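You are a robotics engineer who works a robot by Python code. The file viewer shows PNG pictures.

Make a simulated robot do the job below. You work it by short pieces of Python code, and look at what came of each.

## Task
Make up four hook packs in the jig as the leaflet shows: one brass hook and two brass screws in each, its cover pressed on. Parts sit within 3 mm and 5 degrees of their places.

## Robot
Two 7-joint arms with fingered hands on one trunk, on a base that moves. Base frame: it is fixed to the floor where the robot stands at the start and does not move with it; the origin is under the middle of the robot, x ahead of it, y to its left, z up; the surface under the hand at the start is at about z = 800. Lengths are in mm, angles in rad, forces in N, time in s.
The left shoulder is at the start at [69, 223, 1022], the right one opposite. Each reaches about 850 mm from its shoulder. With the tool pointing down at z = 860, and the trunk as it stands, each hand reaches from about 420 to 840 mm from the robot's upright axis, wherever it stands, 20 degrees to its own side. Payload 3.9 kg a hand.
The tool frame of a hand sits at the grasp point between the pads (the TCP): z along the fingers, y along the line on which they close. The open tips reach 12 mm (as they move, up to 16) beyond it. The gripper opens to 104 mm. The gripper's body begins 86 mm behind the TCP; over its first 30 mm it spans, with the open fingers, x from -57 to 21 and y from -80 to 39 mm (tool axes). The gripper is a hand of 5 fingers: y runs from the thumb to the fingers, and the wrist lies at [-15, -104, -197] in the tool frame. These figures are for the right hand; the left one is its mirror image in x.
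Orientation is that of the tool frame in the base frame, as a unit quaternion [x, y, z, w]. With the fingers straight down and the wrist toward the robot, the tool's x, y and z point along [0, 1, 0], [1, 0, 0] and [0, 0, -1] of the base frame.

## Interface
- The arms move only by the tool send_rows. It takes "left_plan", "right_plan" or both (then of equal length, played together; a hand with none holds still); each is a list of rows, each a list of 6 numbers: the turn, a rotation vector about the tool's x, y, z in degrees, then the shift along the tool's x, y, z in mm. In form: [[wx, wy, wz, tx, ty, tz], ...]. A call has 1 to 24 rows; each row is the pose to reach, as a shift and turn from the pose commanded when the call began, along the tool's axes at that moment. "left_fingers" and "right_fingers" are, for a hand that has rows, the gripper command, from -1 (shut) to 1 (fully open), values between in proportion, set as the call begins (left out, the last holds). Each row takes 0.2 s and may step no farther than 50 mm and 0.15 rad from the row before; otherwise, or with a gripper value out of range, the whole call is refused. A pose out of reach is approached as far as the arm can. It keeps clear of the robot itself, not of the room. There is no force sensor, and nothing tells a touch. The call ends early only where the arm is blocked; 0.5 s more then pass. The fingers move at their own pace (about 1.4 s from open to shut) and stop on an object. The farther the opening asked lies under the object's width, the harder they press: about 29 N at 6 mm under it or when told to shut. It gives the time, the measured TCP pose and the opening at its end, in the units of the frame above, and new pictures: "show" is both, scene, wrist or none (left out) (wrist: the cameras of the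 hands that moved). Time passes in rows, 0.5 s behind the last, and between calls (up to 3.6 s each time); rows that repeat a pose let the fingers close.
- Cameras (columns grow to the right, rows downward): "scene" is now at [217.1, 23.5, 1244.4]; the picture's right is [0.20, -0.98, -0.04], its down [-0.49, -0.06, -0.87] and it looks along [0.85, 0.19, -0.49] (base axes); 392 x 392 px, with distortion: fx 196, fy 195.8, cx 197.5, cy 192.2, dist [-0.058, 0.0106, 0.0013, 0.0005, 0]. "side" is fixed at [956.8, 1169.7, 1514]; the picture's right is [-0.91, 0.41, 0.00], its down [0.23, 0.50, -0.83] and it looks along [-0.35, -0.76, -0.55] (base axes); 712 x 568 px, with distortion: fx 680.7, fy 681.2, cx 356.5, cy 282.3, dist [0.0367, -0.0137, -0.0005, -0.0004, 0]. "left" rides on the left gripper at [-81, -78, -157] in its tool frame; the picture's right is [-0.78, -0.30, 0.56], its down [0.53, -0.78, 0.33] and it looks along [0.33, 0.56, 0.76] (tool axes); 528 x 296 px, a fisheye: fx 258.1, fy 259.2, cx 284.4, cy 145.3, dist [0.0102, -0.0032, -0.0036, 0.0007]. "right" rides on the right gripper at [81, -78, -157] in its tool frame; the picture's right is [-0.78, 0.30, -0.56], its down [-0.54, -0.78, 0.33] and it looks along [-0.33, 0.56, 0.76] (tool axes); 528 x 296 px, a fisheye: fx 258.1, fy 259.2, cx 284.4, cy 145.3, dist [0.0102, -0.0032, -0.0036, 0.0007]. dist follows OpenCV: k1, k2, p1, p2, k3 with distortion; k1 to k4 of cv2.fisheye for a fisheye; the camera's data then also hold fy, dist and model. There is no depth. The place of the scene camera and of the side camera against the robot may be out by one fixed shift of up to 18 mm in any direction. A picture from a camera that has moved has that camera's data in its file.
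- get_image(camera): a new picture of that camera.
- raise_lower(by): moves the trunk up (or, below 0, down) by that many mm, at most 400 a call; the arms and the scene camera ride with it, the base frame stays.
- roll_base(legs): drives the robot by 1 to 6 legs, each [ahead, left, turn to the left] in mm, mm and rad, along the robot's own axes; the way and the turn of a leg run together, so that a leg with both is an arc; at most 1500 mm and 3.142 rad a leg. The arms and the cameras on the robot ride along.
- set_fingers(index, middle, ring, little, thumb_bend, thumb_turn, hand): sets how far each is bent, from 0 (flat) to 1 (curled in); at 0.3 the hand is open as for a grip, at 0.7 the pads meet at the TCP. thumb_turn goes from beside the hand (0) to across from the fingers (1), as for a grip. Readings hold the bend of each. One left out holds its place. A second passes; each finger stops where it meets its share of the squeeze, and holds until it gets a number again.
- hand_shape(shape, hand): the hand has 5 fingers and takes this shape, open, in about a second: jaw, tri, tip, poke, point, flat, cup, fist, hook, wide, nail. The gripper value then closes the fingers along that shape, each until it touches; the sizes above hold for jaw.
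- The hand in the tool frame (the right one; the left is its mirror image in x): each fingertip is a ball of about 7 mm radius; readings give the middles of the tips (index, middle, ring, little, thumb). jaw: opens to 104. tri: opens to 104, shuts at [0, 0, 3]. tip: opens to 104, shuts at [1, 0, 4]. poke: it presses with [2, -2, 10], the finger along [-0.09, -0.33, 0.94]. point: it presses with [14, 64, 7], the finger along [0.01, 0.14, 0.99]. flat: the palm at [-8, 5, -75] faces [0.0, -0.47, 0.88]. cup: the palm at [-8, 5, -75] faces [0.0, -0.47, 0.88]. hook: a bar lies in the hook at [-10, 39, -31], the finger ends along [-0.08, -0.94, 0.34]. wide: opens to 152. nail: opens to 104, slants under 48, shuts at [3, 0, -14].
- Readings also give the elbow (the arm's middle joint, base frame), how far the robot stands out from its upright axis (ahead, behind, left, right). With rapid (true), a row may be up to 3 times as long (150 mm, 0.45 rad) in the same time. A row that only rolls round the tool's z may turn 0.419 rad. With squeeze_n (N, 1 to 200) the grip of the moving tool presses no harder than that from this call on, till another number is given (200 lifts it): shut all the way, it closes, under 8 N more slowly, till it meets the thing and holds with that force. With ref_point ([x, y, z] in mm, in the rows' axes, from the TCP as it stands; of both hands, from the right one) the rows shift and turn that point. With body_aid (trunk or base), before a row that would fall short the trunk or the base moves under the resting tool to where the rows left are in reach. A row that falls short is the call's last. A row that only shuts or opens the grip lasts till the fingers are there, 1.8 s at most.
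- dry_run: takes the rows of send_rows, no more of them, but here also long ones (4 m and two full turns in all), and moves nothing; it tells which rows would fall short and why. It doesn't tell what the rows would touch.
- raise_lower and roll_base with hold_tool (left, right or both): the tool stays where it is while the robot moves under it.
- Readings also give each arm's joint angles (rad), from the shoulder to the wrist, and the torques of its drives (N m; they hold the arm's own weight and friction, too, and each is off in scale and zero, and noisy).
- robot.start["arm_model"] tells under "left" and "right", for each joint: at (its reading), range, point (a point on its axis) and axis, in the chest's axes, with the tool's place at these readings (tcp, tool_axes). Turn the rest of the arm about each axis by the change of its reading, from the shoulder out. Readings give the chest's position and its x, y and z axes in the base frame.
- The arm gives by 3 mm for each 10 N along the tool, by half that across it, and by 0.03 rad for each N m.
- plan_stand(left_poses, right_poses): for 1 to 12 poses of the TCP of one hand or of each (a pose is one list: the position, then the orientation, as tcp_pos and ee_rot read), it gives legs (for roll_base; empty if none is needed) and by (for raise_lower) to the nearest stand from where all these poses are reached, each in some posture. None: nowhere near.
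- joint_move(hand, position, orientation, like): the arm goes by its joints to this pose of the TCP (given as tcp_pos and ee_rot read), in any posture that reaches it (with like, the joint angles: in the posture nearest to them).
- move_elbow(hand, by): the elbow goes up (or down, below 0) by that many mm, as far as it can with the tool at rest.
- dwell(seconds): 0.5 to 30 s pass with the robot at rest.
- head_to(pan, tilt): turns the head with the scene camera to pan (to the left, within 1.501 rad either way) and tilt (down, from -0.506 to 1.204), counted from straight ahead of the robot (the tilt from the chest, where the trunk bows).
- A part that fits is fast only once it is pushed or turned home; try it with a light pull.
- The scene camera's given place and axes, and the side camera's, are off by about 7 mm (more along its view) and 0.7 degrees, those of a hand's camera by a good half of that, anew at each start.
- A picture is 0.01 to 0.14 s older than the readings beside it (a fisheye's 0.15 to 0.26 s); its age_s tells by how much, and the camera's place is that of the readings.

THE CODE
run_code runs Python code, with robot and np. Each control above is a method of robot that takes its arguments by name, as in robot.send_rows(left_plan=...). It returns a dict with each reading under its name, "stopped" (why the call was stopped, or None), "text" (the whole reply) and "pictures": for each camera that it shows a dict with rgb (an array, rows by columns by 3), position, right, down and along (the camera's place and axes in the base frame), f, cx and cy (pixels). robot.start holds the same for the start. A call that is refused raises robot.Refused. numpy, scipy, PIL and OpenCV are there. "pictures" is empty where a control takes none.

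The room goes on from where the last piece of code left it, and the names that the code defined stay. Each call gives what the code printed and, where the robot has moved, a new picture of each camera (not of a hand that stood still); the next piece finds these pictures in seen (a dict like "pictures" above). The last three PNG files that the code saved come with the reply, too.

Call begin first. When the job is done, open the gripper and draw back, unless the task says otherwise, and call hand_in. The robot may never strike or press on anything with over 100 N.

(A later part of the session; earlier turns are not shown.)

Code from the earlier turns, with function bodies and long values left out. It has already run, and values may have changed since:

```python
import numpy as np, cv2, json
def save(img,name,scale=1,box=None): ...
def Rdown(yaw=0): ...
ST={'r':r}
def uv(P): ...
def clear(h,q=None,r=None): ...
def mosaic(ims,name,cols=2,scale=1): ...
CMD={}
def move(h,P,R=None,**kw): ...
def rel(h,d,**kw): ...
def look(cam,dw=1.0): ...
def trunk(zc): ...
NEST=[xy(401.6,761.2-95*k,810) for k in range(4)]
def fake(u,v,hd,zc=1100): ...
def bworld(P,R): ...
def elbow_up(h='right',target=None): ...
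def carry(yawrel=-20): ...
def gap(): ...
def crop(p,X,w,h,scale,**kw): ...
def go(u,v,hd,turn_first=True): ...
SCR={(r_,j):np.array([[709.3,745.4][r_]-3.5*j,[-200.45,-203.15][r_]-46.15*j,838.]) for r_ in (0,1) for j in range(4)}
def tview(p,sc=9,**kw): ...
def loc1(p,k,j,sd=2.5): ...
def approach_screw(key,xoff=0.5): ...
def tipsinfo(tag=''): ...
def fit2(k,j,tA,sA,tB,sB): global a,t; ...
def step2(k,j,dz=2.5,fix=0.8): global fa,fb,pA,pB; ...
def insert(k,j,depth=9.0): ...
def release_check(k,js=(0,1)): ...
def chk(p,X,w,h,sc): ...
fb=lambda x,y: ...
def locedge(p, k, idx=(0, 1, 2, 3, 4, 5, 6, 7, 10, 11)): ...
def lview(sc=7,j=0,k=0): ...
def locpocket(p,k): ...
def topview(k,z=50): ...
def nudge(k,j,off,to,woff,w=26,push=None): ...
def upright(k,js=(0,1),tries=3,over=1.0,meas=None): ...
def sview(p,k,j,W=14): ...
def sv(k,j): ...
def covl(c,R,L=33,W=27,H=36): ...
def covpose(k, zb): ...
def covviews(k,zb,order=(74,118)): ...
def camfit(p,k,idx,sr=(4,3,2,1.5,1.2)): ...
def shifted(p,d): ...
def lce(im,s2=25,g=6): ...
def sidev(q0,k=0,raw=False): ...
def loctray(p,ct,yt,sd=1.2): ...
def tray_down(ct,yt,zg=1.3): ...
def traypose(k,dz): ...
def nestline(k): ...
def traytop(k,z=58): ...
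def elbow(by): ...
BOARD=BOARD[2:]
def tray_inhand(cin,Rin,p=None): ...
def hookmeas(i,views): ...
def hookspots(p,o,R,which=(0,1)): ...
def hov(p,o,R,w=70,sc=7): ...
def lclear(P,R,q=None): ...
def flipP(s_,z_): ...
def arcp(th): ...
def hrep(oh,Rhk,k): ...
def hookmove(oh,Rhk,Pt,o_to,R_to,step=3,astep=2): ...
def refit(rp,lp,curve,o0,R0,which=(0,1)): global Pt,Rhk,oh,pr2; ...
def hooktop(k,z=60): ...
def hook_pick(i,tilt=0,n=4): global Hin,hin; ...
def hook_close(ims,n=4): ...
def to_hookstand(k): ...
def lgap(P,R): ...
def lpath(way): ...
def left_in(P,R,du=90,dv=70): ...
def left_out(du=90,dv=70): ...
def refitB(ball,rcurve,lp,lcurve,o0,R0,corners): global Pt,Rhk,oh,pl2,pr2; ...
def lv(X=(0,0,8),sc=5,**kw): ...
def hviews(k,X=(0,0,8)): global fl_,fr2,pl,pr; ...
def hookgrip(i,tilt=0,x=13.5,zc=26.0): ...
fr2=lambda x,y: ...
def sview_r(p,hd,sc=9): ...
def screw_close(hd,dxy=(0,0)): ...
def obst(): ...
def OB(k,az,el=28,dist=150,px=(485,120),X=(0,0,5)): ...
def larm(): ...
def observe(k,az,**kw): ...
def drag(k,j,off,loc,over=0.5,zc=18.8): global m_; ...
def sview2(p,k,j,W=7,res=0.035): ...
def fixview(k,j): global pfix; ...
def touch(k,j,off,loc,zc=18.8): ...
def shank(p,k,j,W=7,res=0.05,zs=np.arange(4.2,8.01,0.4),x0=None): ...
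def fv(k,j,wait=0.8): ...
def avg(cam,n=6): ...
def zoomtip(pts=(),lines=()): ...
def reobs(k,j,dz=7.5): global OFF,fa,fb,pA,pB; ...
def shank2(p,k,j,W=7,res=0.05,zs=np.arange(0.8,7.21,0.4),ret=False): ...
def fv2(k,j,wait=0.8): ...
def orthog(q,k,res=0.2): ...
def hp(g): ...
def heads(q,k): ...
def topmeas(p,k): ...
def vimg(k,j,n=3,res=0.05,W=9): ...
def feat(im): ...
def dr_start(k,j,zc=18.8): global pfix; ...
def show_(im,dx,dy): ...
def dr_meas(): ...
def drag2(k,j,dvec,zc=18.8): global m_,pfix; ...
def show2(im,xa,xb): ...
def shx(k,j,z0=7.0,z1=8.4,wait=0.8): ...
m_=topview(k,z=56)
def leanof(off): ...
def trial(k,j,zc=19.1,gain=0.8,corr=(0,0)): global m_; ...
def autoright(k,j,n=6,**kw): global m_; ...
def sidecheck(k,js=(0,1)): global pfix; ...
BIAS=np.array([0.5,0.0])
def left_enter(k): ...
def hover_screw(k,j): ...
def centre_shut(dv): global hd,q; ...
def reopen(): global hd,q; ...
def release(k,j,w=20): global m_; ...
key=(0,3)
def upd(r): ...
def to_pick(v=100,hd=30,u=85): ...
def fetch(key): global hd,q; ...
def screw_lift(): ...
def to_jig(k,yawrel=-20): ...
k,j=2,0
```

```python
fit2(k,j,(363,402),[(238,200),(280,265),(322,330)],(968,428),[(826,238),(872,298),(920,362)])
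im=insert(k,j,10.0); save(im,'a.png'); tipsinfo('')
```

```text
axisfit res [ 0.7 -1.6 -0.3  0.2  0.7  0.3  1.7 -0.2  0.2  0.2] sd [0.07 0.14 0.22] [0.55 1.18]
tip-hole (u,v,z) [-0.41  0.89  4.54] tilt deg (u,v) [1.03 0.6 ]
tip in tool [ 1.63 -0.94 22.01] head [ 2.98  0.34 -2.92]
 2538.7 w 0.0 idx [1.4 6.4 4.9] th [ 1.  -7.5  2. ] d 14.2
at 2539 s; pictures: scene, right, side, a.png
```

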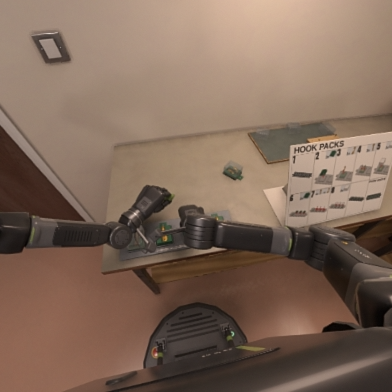

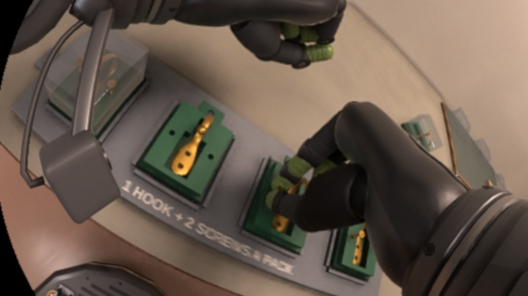

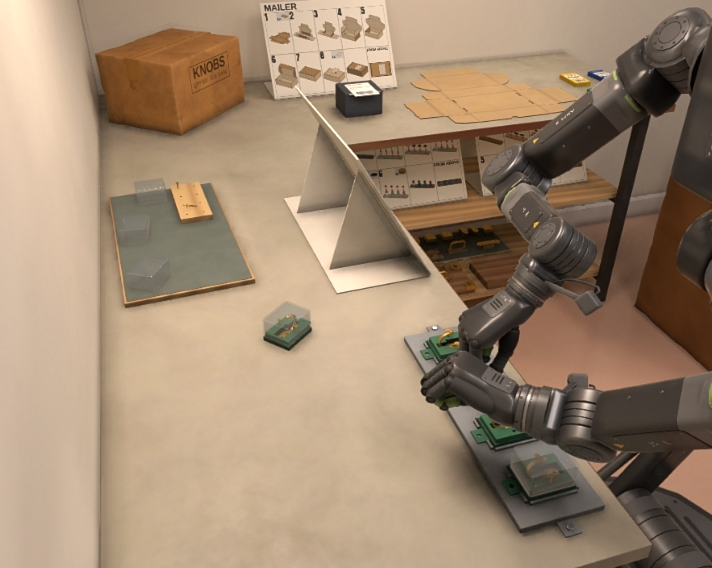

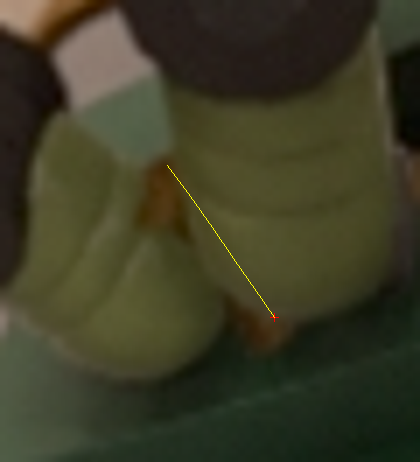

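```python
release(k,j,20)
if leanof(m_[1][j][:2]-BIAS)>2.6 and np.hypot(*(m_[1][j][:2]-BIAS))<3.2: autoright(k,j,n=6,corr=(0.6,-0.7))
```

```text
cc 0.88 [0.  0.2] heads du,dv,dia,bright [[2.37, 1.98, 8.36, 176.38], [0.44, 1.83, 8.3, 185.56]]
[239. 195. 217.] 99.77221454458652 lean [np.float64(9.7), np.float64(6.4)]
Traceback (most recent call last):
  File "code288", line 2, in <module>
    if leanof(m_[1][j][:2]-BIAS)>2.6 and np.hypot(*(m_[1][j][:2]-BIAS))<3.2: autoright(k,j,n=6,corr=(0.6,-0.7))
                                                                             ~~~~~~~~~^^^^^^^^^^^^^^^^^^^^^^^^^
  File "code260", line 22, in autoright
    trial(k,j,**kw)
    ~~~~~^^^^^^^^^^
  File "code260", line 8, in trial
    path('right',[(st+[0,0,34],R),(st+[0,0,7],None)],step=20); assert gap()>15
                                                                      ^^^^^^^^
AssertionError
at 2548 s; pictures: scene, right, side, a.png
```

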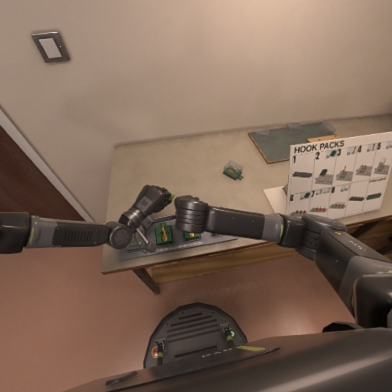

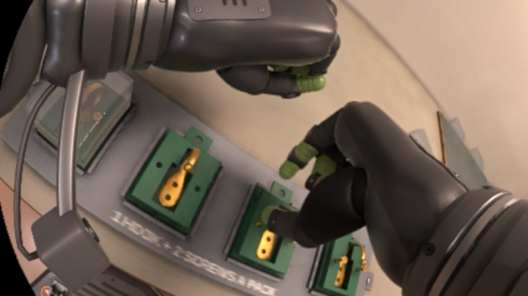

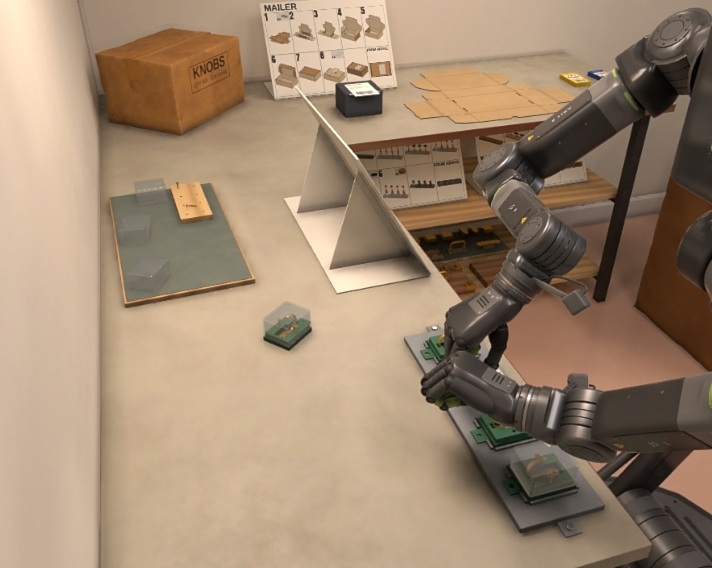

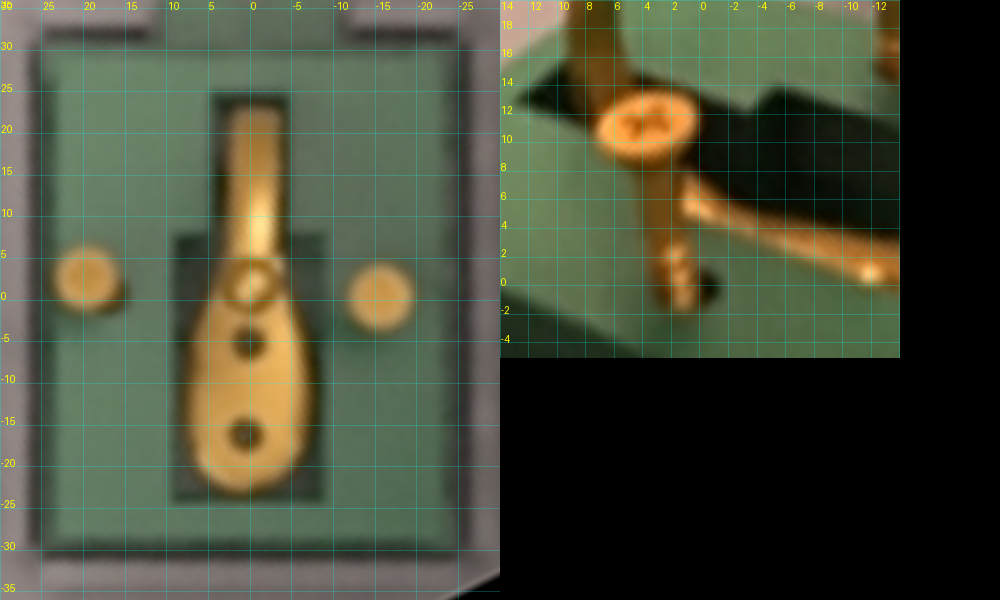

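```python
print(gap()); m_=topview(k,z=56); left_out(); m_=topview(k,z=56)
autoright(k,0,n=6,corr=(0.6,-0.7))
```

```text
13.976917211853682
cc 0.88 [-0.2  0.4] heads du,dv,dia,bright [[2.42, 1.93, 8.23, 194.74], [0.46, 1.77, 8.21, 199.77]]
path gap 105 lclear 25 table 62
gap 140 tclear 262 lclear 157
cc 0.88 [0.2 0.8] heads du,dv,dia,bright [[2.42, 1.89, 8.29, 168.5], [0.45, 1.79, 8.28, 173.47]]
cc 0.88 [-0.4  0. ] heads du,dv,dia,bright [[0.47, -1.52, 9.0, 254.83], [0.34, 2.04, 8.23, 188.13]]
   off [1.92 1.89] drag [-2.12 -3.39] -> [-0.03 -1.52] lean 4.8
cc 0.87 [-0.2  0.2] heads du,dv,dia,bright [[2.12, 0.32, 8.61, 251.59], [0.19, 2.15, 8.31, 186.4]]
   off [-0.03 -1.52] drag [0.6  1.62] -> [1.62 0.32] lean 5.3
cc 0.88 [-0.2  0. ] heads du,dv,dia,bright [[-0.68, 1.5, 8.69, 252.51], [-0.93, 1.99, 8.55, 237.02]]
   off [1.62 0.32] drag [-1.82 -0.7 ] -> [-1.18  1.5 ] lean 5.7
cc 0.88 [-0.8 -0.2] heads du,dv,dia,bright [[-0.86, -0.56, 8.49, 253.76], [-0.91, 2.03, 8.65, 239.87]]
   off [-1.18  1.5 ] drag [ 2.58 -3.  ] -> [-1.36 -0.56] lean 4.0
cc 0.87 [-0.4 -0.2] heads du,dv,dia,bright [[-0.77, -0.51, 8.43, 236.82], [-1.11, 1.97, 8.75, 232.82]]
   off [-1.36 -0.56] drag [ 2.76 -0.7 ] -> [-1.27 -0.51] lean 3.6
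cc 0.87 [-0.4  0.2] heads du,dv,dia,bright [[1.42, -0.57, 8.46, 241.72], [-1.17, 1.96, 8.76, 230.72]]
   off [-1.27 -0.51] drag [ 2.67 -0.7 ] -> [ 0.92 -0.57] lean 1.8
at 2626 s; pictures: scene, right, left, side, a.png
```

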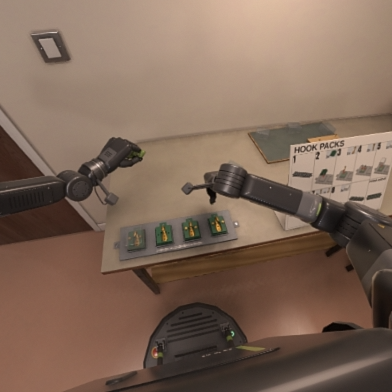

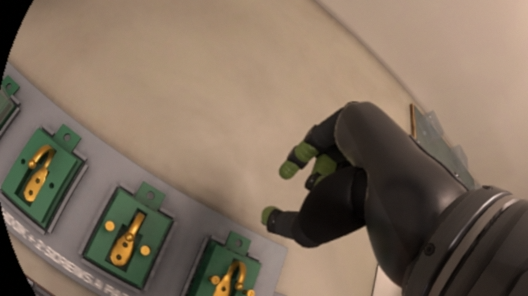

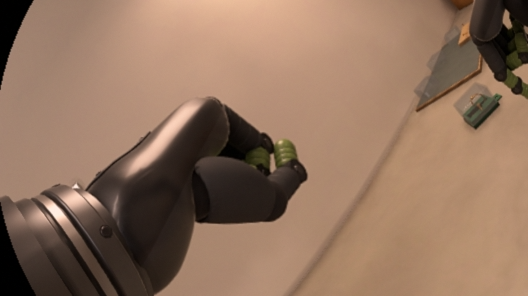

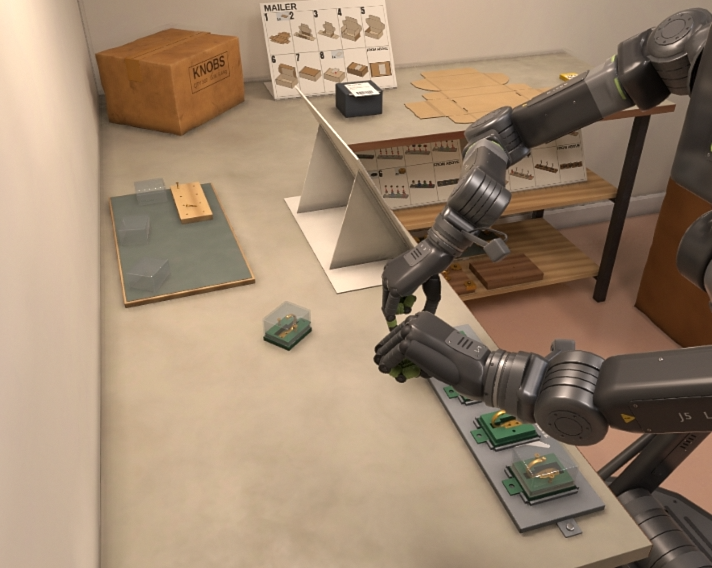

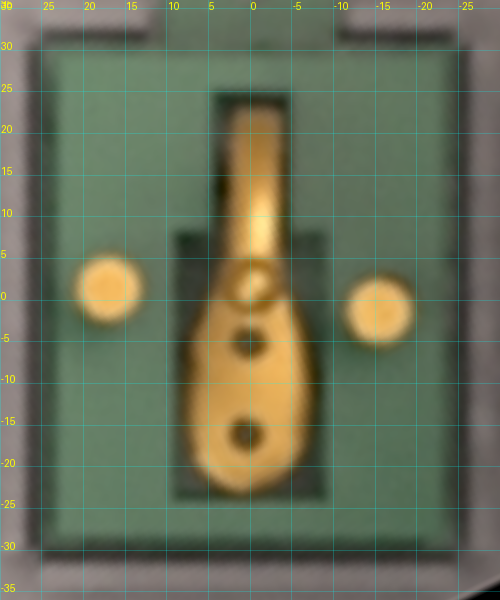

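```python
BIAS=np.array([0.62,0.08]); autoright(k,1,n=6,corr=(0.6,-0.5))
```

```text
cc 0.87 [0.2 0. ] heads du,dv,dia,bright [[1.47, -0.63, 8.43, 234.78], [-0.62, 1.58, 8.45, 194.61]]
   off [-1.79  1.88] drag [ 3.19 -3.18] -> [-1.24  1.5 ] lean 5.9
cc 0.87 [-0.8 -0.4] heads du,dv,dia,bright [[1.37, -0.49, 8.47, 238.54], [2.34, -1.23, 8.97, 250.38]]
   off [-1.24  1.5 ] drag [ 2.64 -2.8 ] -> [ 1.72 -1.31] lean 6.9
cc 0.87 [-0.6 -0.6] heads du,dv,dia,bright [[0.96, 0.18, 8.5, 242.92], [-0.89, 1.64, 8.59, 217.98]]
   off [ 1.72 -1.31] drag [-1.92  1.61] -> [-1.51  1.56] lean 7.0
cc 0.86 [-1.   0.6] heads du,dv,dia,bright [[0.89, 0.15, 8.49, 227.31], [-0.88, -0.14, 8.27, 175.56]]
   off [-1.51  1.56] drag [ 2.91 -2.86] -> [-1.5  -0.22] lean 4.7
cc 0.86 [-0.4  0.6] heads du,dv,dia,bright [[1.05, 0.31, 8.51, 220.41], [1.53, -0.47, 8.63, 208.49]]
   off [-1.5  -0.22] drag [ 2.9 -0.5] -> [ 0.91 -0.55] lean 1.8
cc 0.86 [-0.6  0.8] heads du,dv,dia,bright [[0.9, 0.39, 8.51, 224.5], [1.42, -0.4, 8.61, 208.41]]
upright
at 2687 s; pictures: scene, side, a.png
```

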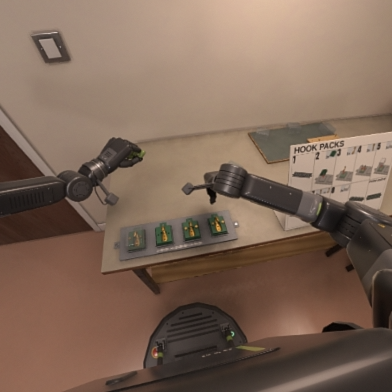

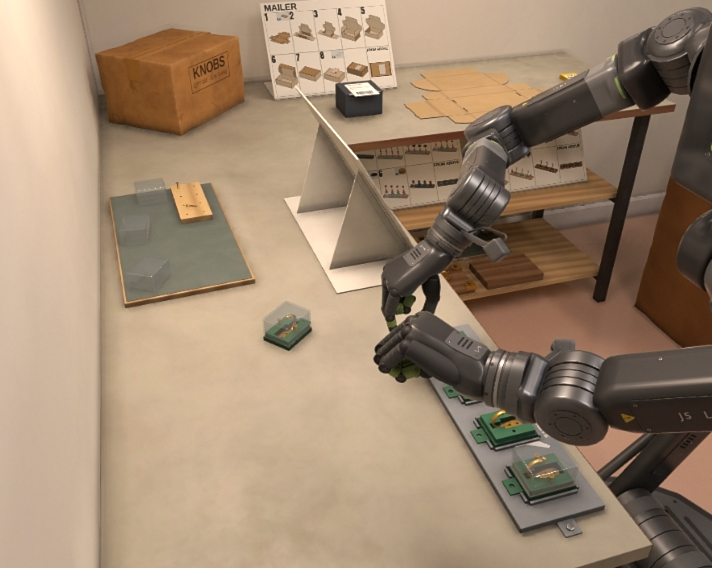

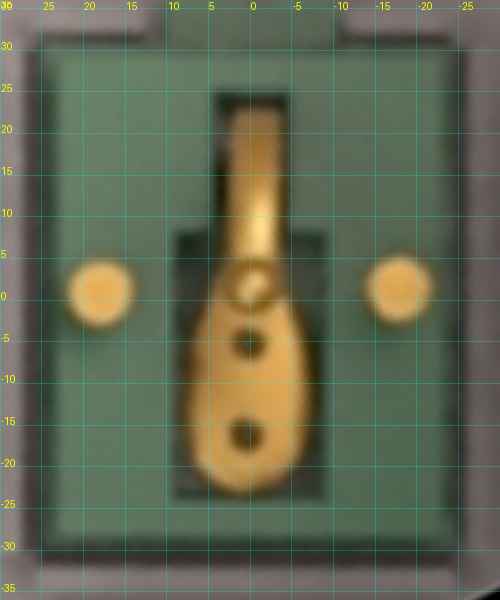

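```python
key=(1,3); fetch(key)
```

```text
elbow before 1149.4
after 1214.8
drive clearance [167. 167. 183.]
[234. 220. 224.]
[304. 268. 264.]
loc 7 [-0.81 -0.58 -0.41] sd [0.09 0.05 0.24] [ 0.1 -1.3  0.5 -0.6  0.3  0.3  0.1 -0.4 -0.4  0.2  0.3  1.2 -1.6  0.9]
loc 7 [-0.57 -0.44 -0.62] sd [0.08 0.05 0.18] [-0.5 -0.1 -0.7  0.1  0.2  0.2  0.5  0.4 -0.  -0.3  0.5  0.5 -0.2 -1.2]
err [-0.02  0.46 -0.14]
loc 7 [-0.74 -0.51  0.03] sd [0.07 0.05 0.2 ] [-0.  -1.1  0.2 -1.   0.6  0.3  0.3  0.   0.1  0.3 -0.2  1.2 -1.4  0.4]
err [ 0.57 -0.56  0.36]
loc 7 [-0.62 -0.68 -0.09] sd [0.07 0.05 0.19] [-0.1 -0.8 -0.2 -0.6  0.7  0.2  0.7  0.1 -0.2  0.4  0.1  0.8 -1.2 -0. ]
err [ 0.39 -0.44 -0.07]
loc 7 [-0.94 -0.34  0.44] sd [0.08 0.05 0.22] [-0.1 -1.7  0.4 -1.   0.9  0.2  0.1  0.2 -0.5 -0.1  0.3  1.6 -2.   1.1]
err [-0.67  0.03  0.39]
loc 7 [-0.81  0.03  0.15] sd [0.07 0.05 0.2 ] [ 0.1 -0.8  0.2 -0.7  0.3 -0.   0.1  0.1 -0.1  0.5  0.4  1.1 -1.7  0.1]
err [ 0.19  0.72 -0.01]
[-0.23  0.17 -0.52] [254. 181. 212.]
at 2718 s; pictures: scene, right, left, side, a.png
```

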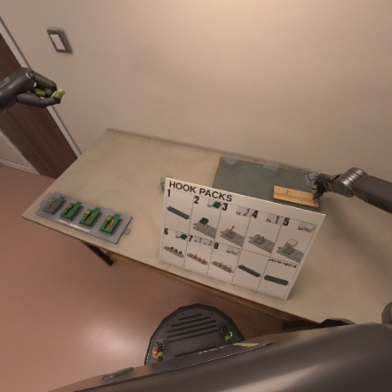

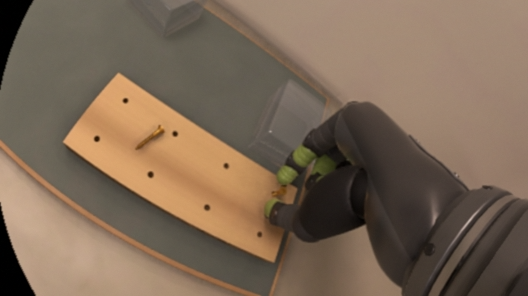

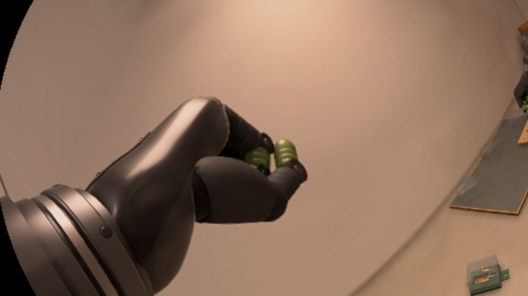

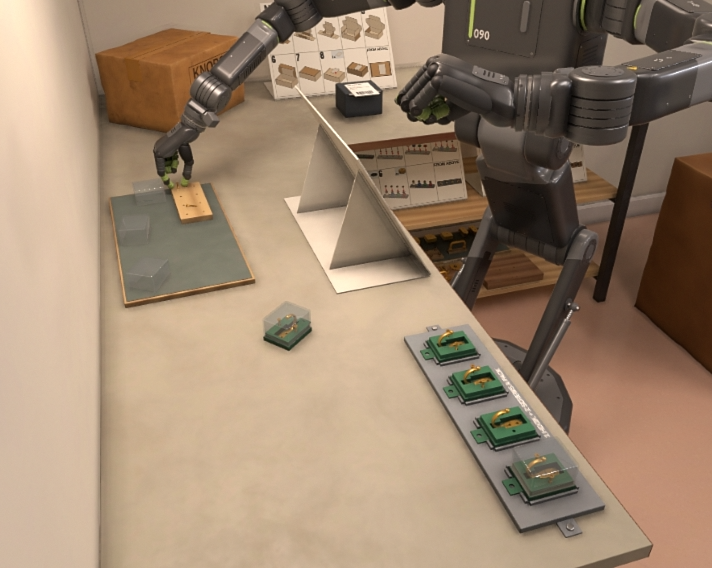

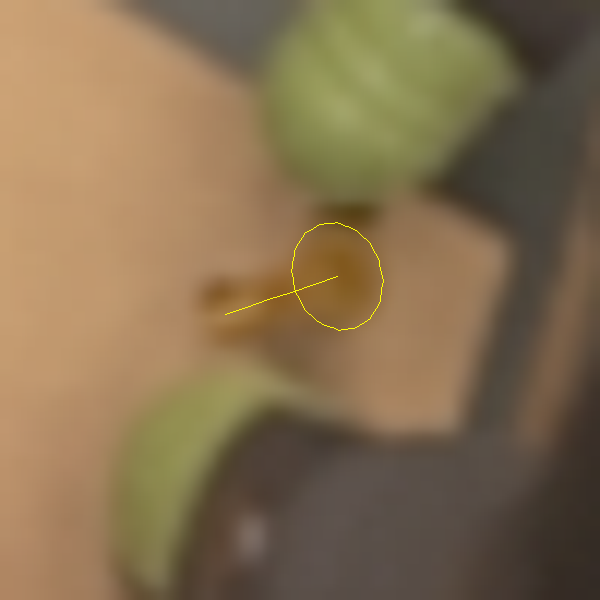

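```python
centre_shut([-1.1,0.5,-0.3])
```

```text
loc 7 [ 0.44 -0.4  -0.55] sd [0.09 0.06 0.24] [ 0.6 -1.9  0.5 -1.4  0.5  0.2  0.1 -0.5 -0.7  0.7  0.1  1.6 -2.1  1.1]
[ 1.35 -0.48 -0.34] [ 0.48 -0.15 -0.12]
loc 7 [ 0.39 -0.49 -0.62] sd [0.09 0.06 0.23] [ 0.4 -1.9  0.5 -1.5  0.5  0.5  0.1 -0.5 -0.5  0.7  0.1  1.6 -2.3  0.8]
[ 1.25 -0.47 -0.38] [ 0.39 -0.14 -0.16]
loc 7 [-0.62 -0.33 -0.6 ] sd [0.07 0.05 0.18] [-0.1 -0.5 -0.2 -0.2  0.3  0.3  0.7 -0.8 -0.3  0.3  0.3  1.2 -0.8  0.1]
[ 0.41 -0.04 -0.02] [-0.45  0.28  0.19]
shut 2724.0 w 0.2 idx [0.8 7.5 5.2] th [ 0.  -6.1  3.7] d 13.7
at 2724 s; pictures: scene, right, side, a.png
```

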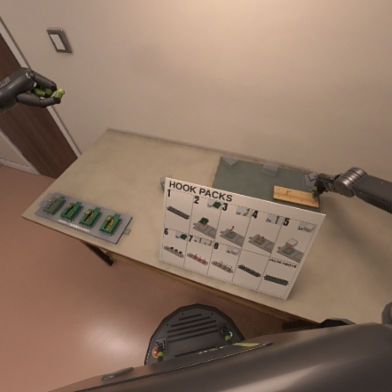

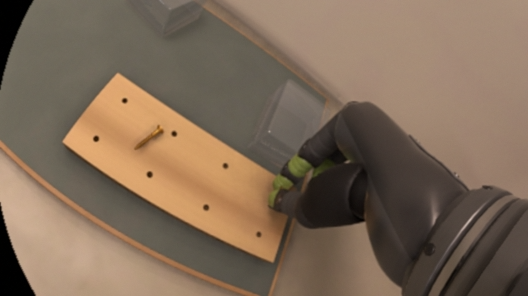

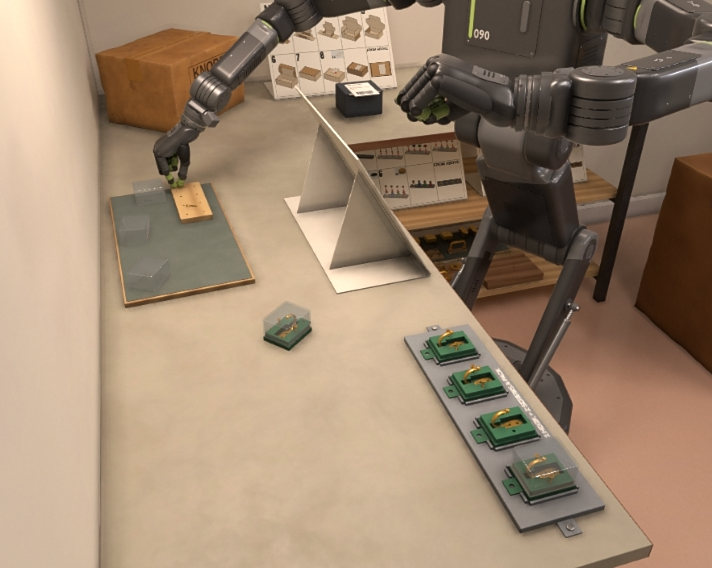

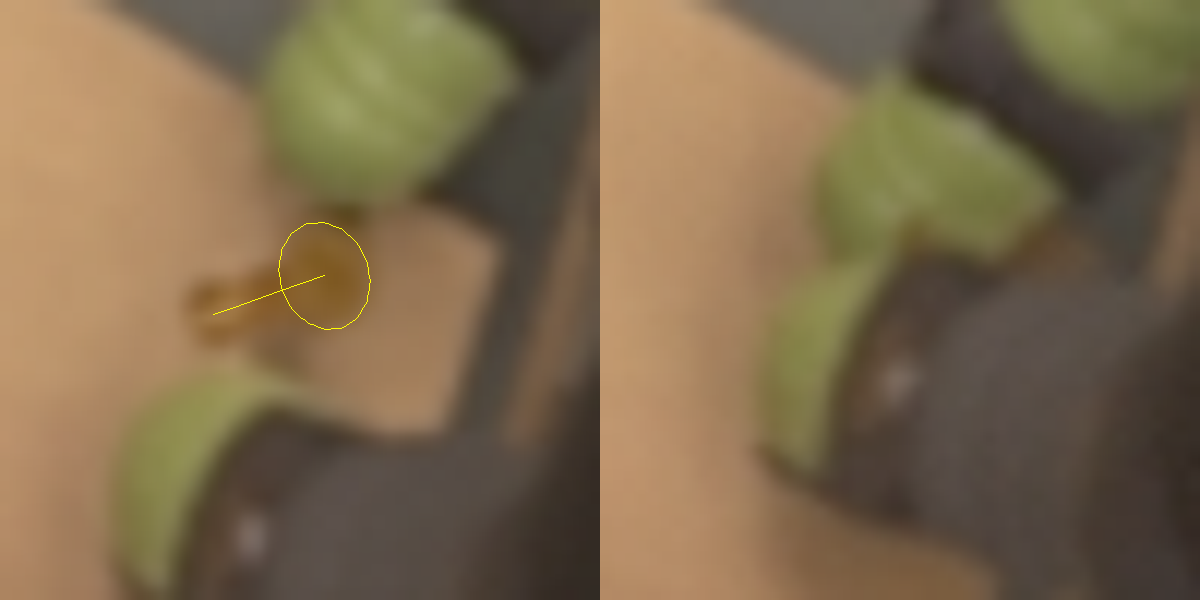

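```python
ims=[]
for dz in (3,3):
    rel('right',[0,0,dz],step=1); look('right',0.5); ims.append(tview(avg('right',3),12)); tipsinfo('+%d'%dz)
mosaic(ims,'a.png',2)
```

```text
+3 2725.3 w 0.2 idx [0.8 7.5 5.2] th [ 0.  -6.1  3.7] d 13.7
+3 2726.6 w 0.2 idx [0.8 7.5 5.2] th [ 0.  -6.1  3.7] d 13.7
at 2727 s; pictures: scene, right, side, a.png
```

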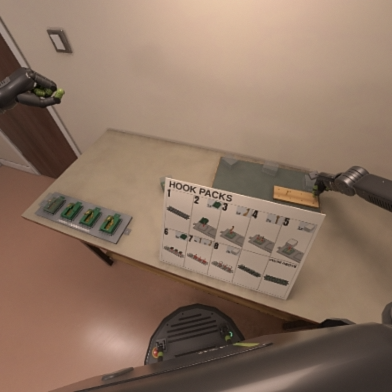

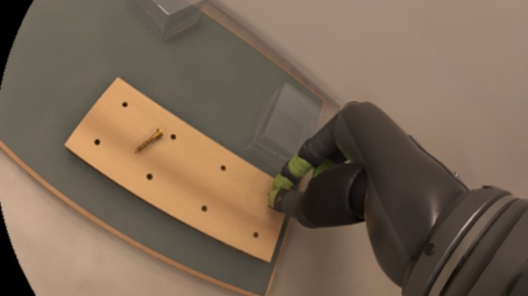

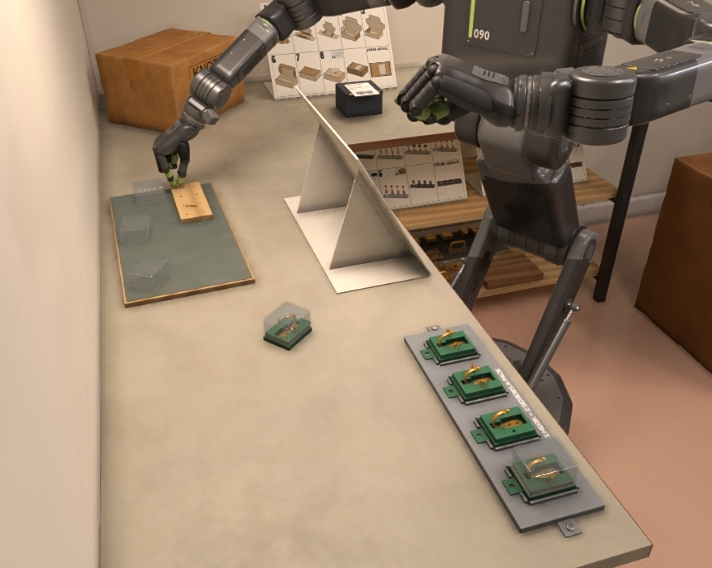

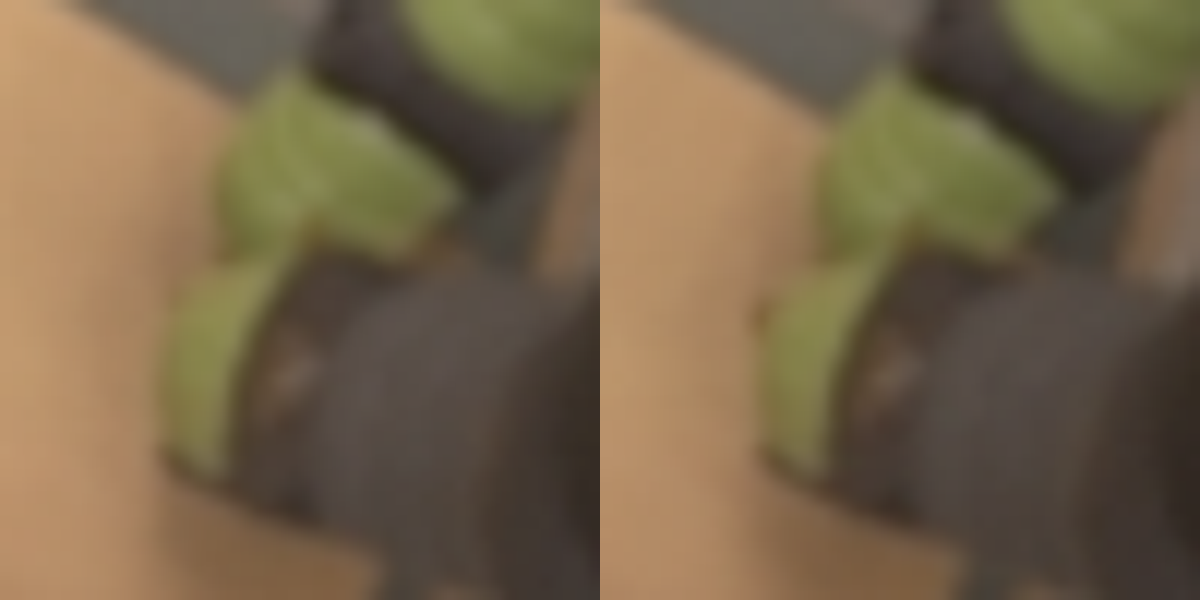

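```python
ims=[]
for dz,st_ in ((8,1),(20,3)):
    rel('right',[0,0,dz],step=st_); look('right',1.5); ims.append(tview(avg('right',3),10)); tipsinfo('+%d'%dz)
mosaic(ims+[crop(avg('side',4),CMD['right'][0]-[0,0,10],22,25,20)[0]],'a.png',3); BOARD.append(SCR[key]-[0,0,14])
```

```text
+8 2730.3 w 0.2 idx [0.8 7.5 5.2] th [ 0.  -6.7  3. ] d 14.4
+20 2733.5 w 0.2 idx [0.8 7.5 5.2] th [ 0.  -6.7  3. ] d 14.4
at 2733 s; pictures: scene, right, side, a.png
```

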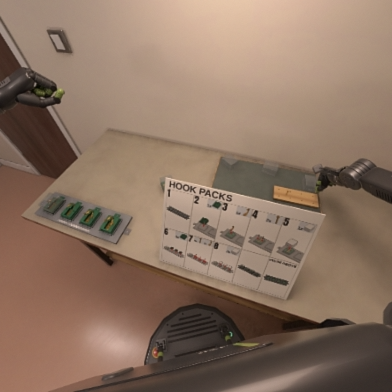

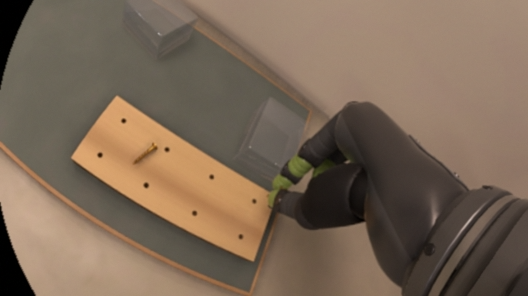

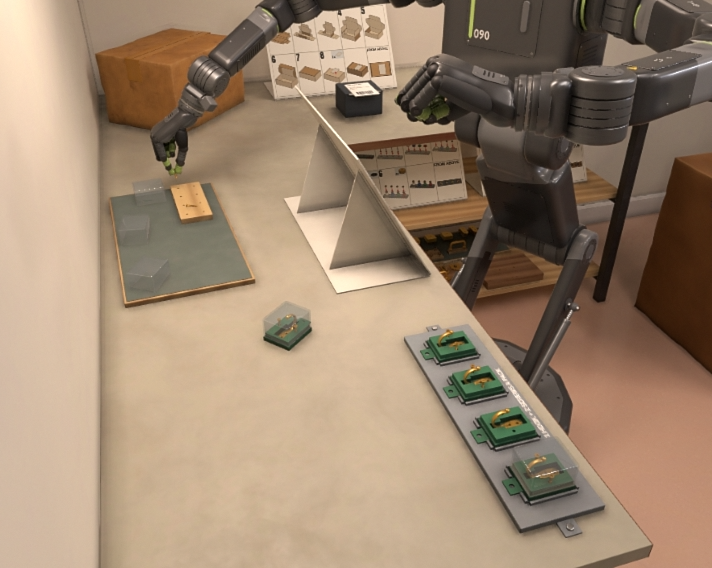

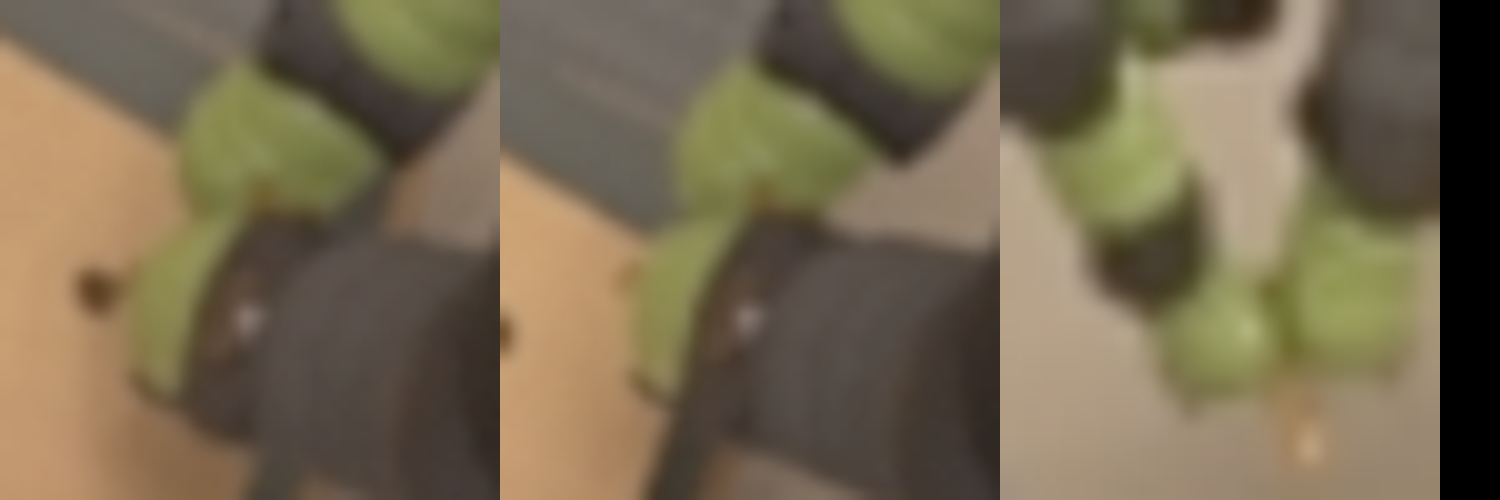

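```python
k,j=1,1; hover_screw(k,j)
```

```text
carry clear [192. 195. 220.] 1238.2
drive clearance [187. 187. 199.]
path gap 198 lclear 275 table 265
gap 198 tclear 378 lclear 274
left joints [1.11, 1.025, -1.258, 1.703, -0.393, 0.12, 1.51]
flipped to [1.648, 1.012, -1.984, 1.7, 1.253, 0.284, 0.093]
obs 118 gap 56 arm 69 tclear 131
[1.107, 0.564, -1.92, 1.532, 1.852, 0.627, -0.796]
loc left 1 [ 0.4  -0.44  0.86] [-0. -0.]
loc 2 [ 0.28 -0.35  1.05] [-0.   0.4  0.  -0. ]
obs 74 gap 33 arm 68 tclear 150
loc 2 [-0.03 -0.53  0.57] [-0.8 -0.3  0.1  0. ]
[1.216, 0.037, -2.285, 0.574, 0.752, 1.084, 0.663]
 2767.8 w 0.2 idx [0.8 7.5 5.2] th [-0.2 -5.1  2.8] d 12.9
at 2768 s; pictures: scene, right, left, side, a.png
```

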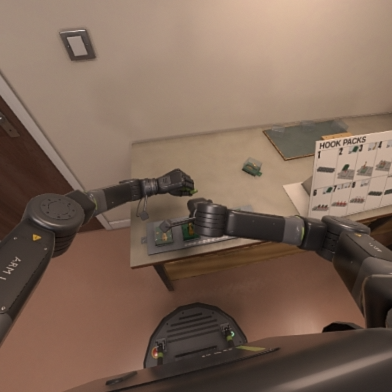

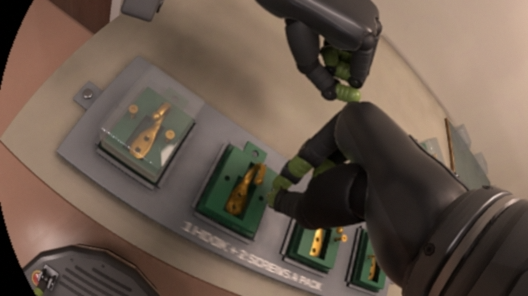

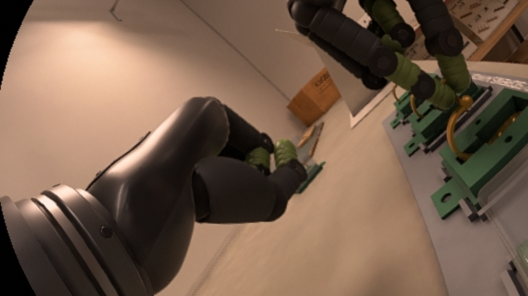

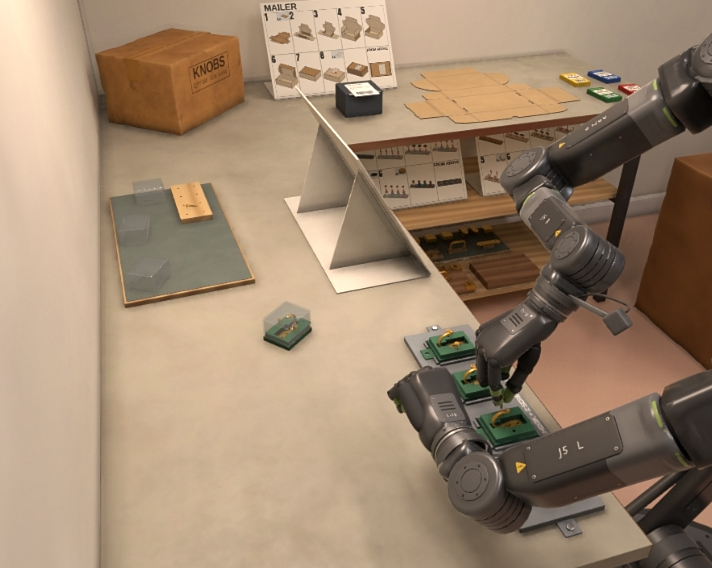

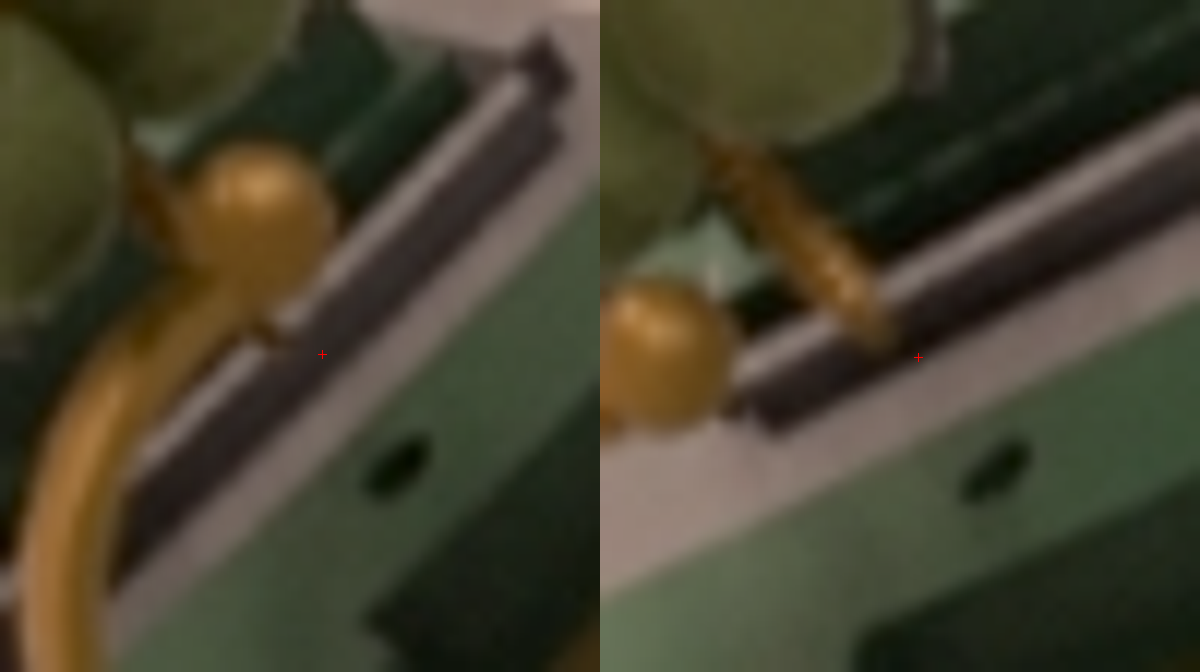

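```python
fit2(k,j,(277,346),[(156,192),(178,222)],(889,349),[(755,192),(800,245),(843,294)]); step2(k,j,dz=3.0,fix=0.7)
```

```text
axisfit res [ 0.  -1.6  0.3 -0.3  0.2  1.5  0.  -0.1  0.2] sd [0.09 0.25 0.25] [0.66 1.88]
tip-hole (u,v,z) [ 1.5  -0.8   8.71] tilt deg (u,v) [3.18 2.81]
tip in tool [ 0.17  0.   23.1 ] head [ 1.43  1.42 -1.83]
loc 2 [ 0.17 -0.6   0.35] [-0.9 -0.5  0.1  0.1]
obs 118 gap 38 arm 65 tclear 132
loc 2 [-0.28 -0.58  1.07] [-0.1  0.3  0.  -0. ]
at 2774 s; pictures: scene, right, left, side, a.png
```

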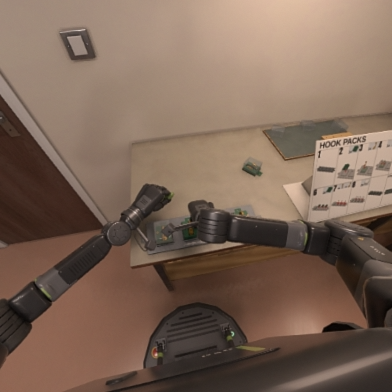

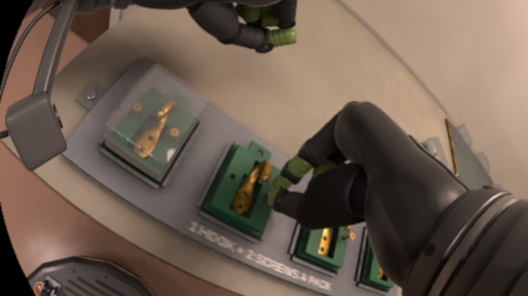

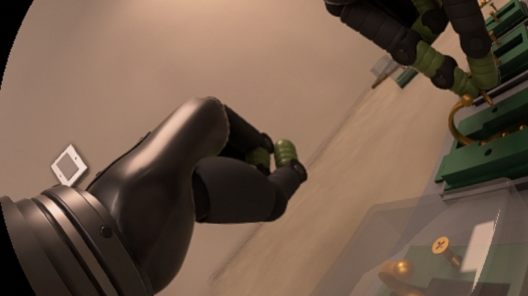

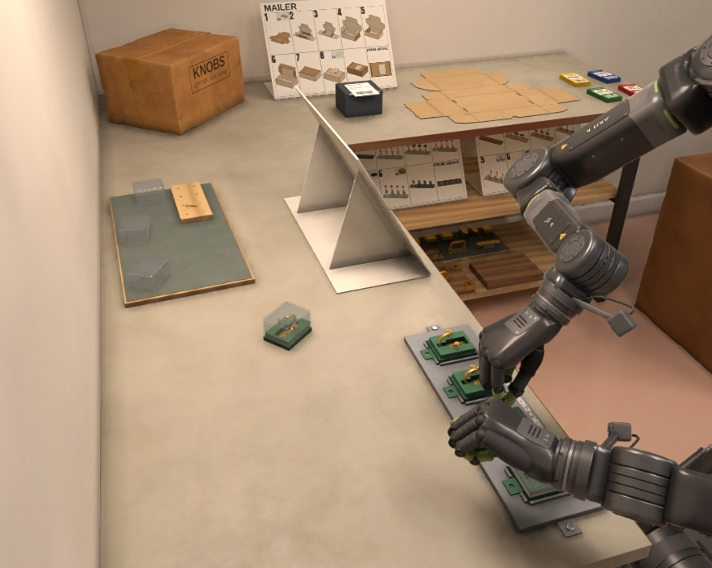

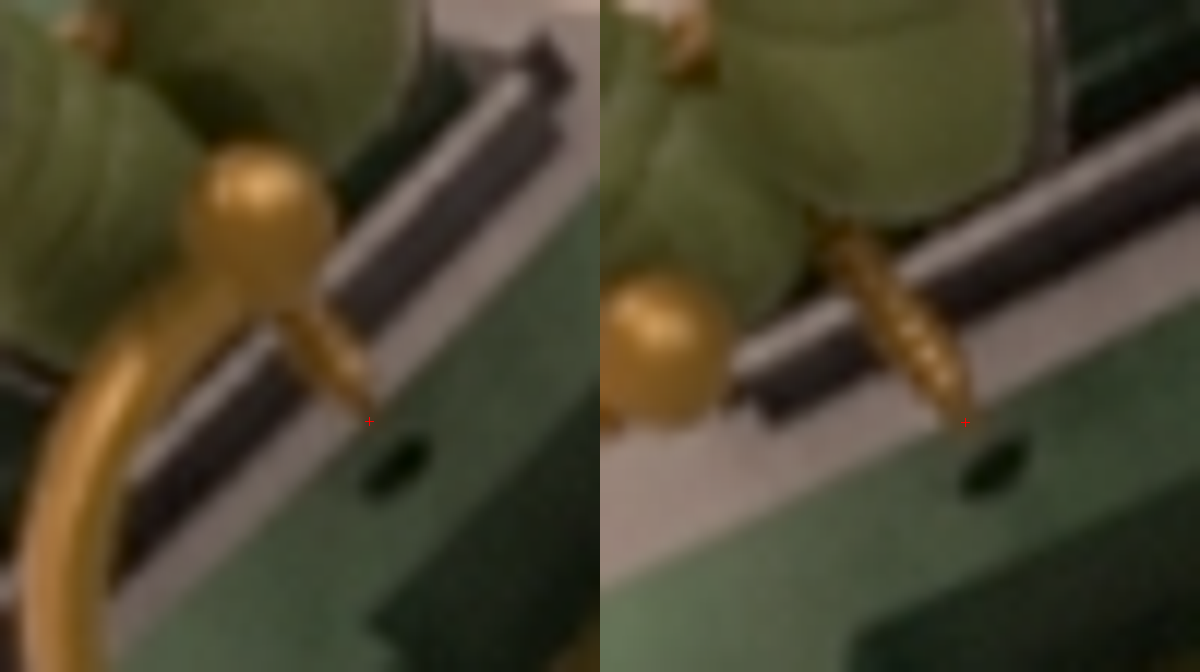

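```python
fit2(k,j,(372,417),[(305,332),(338,374),(98,32)],(968,430),[(862,268),(900,322),(938,378),(692,40)])
im=insert(k,j,9.8); save(im,'a.png'); tipsinfo('')
```

```text
axisfit res [-1.1 -0.7 -1.3 -0.2  0.3  2.   0.7  1.4  1.1  0.4 -0.9] sd [0.06 0.17 0.25] [0.27 0.77]
tip-hole (u,v,z) [-0.14 -0.07  2.82] tilt deg (u,v) [0.51 0.28]
tip in tool [ 0.06 -0.18 23.27] head [ 1.08  1.05 -1.68]
 2776.8 w 0.2 idx [0.8 7.5 5.2] th [-0.2 -5.1  2.8] d 12.9
at 2777 s; pictures: scene, right, side, a.png
```

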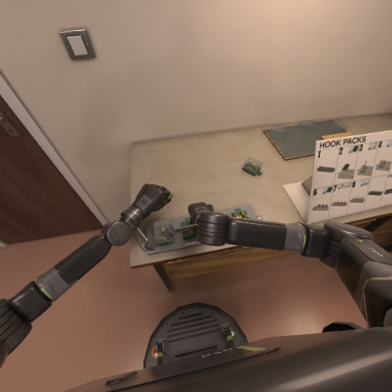

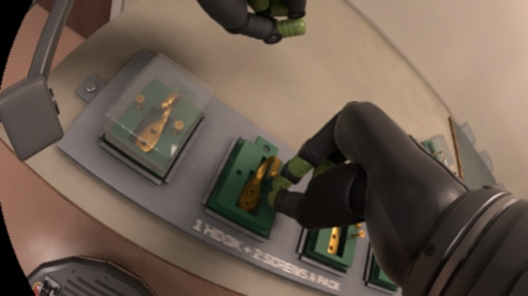

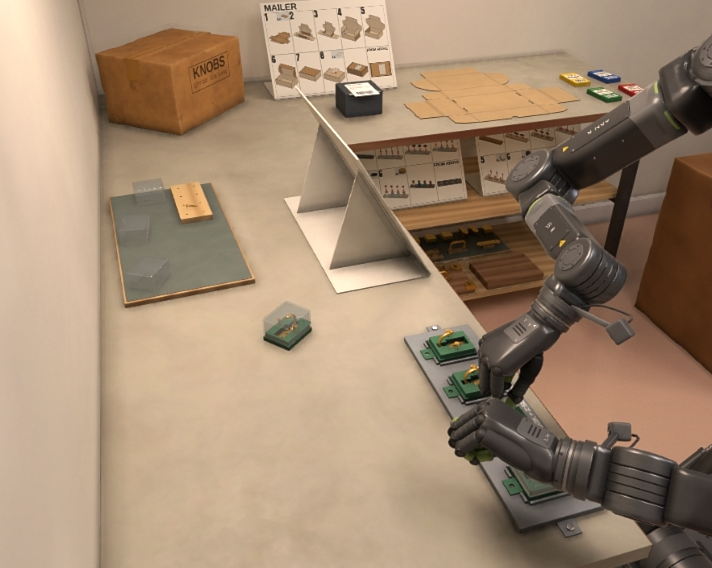

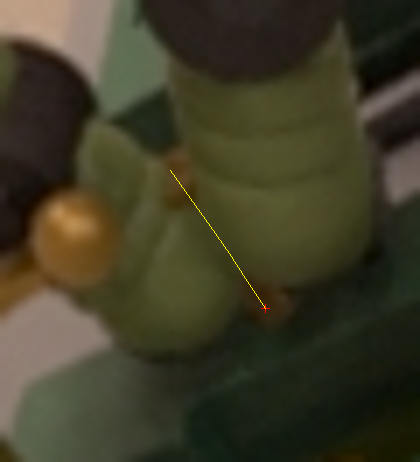

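```python
rel('right',[0,0,-0.8],step=.4); release(k,j,20)
```

```text
cc 0.80 [ 0.8 -0.2] heads du,dv,dia,bright [[0.0, 0.0, 0.0, 24.6], [2.71, 1.14, 8.48, 178.38]]
[248. 238. 310.] 99.42999605552097 lean [np.float64(0.3), np.float64(8.1)]
at 2785 s; pictures: scene, right, side, a.png
```

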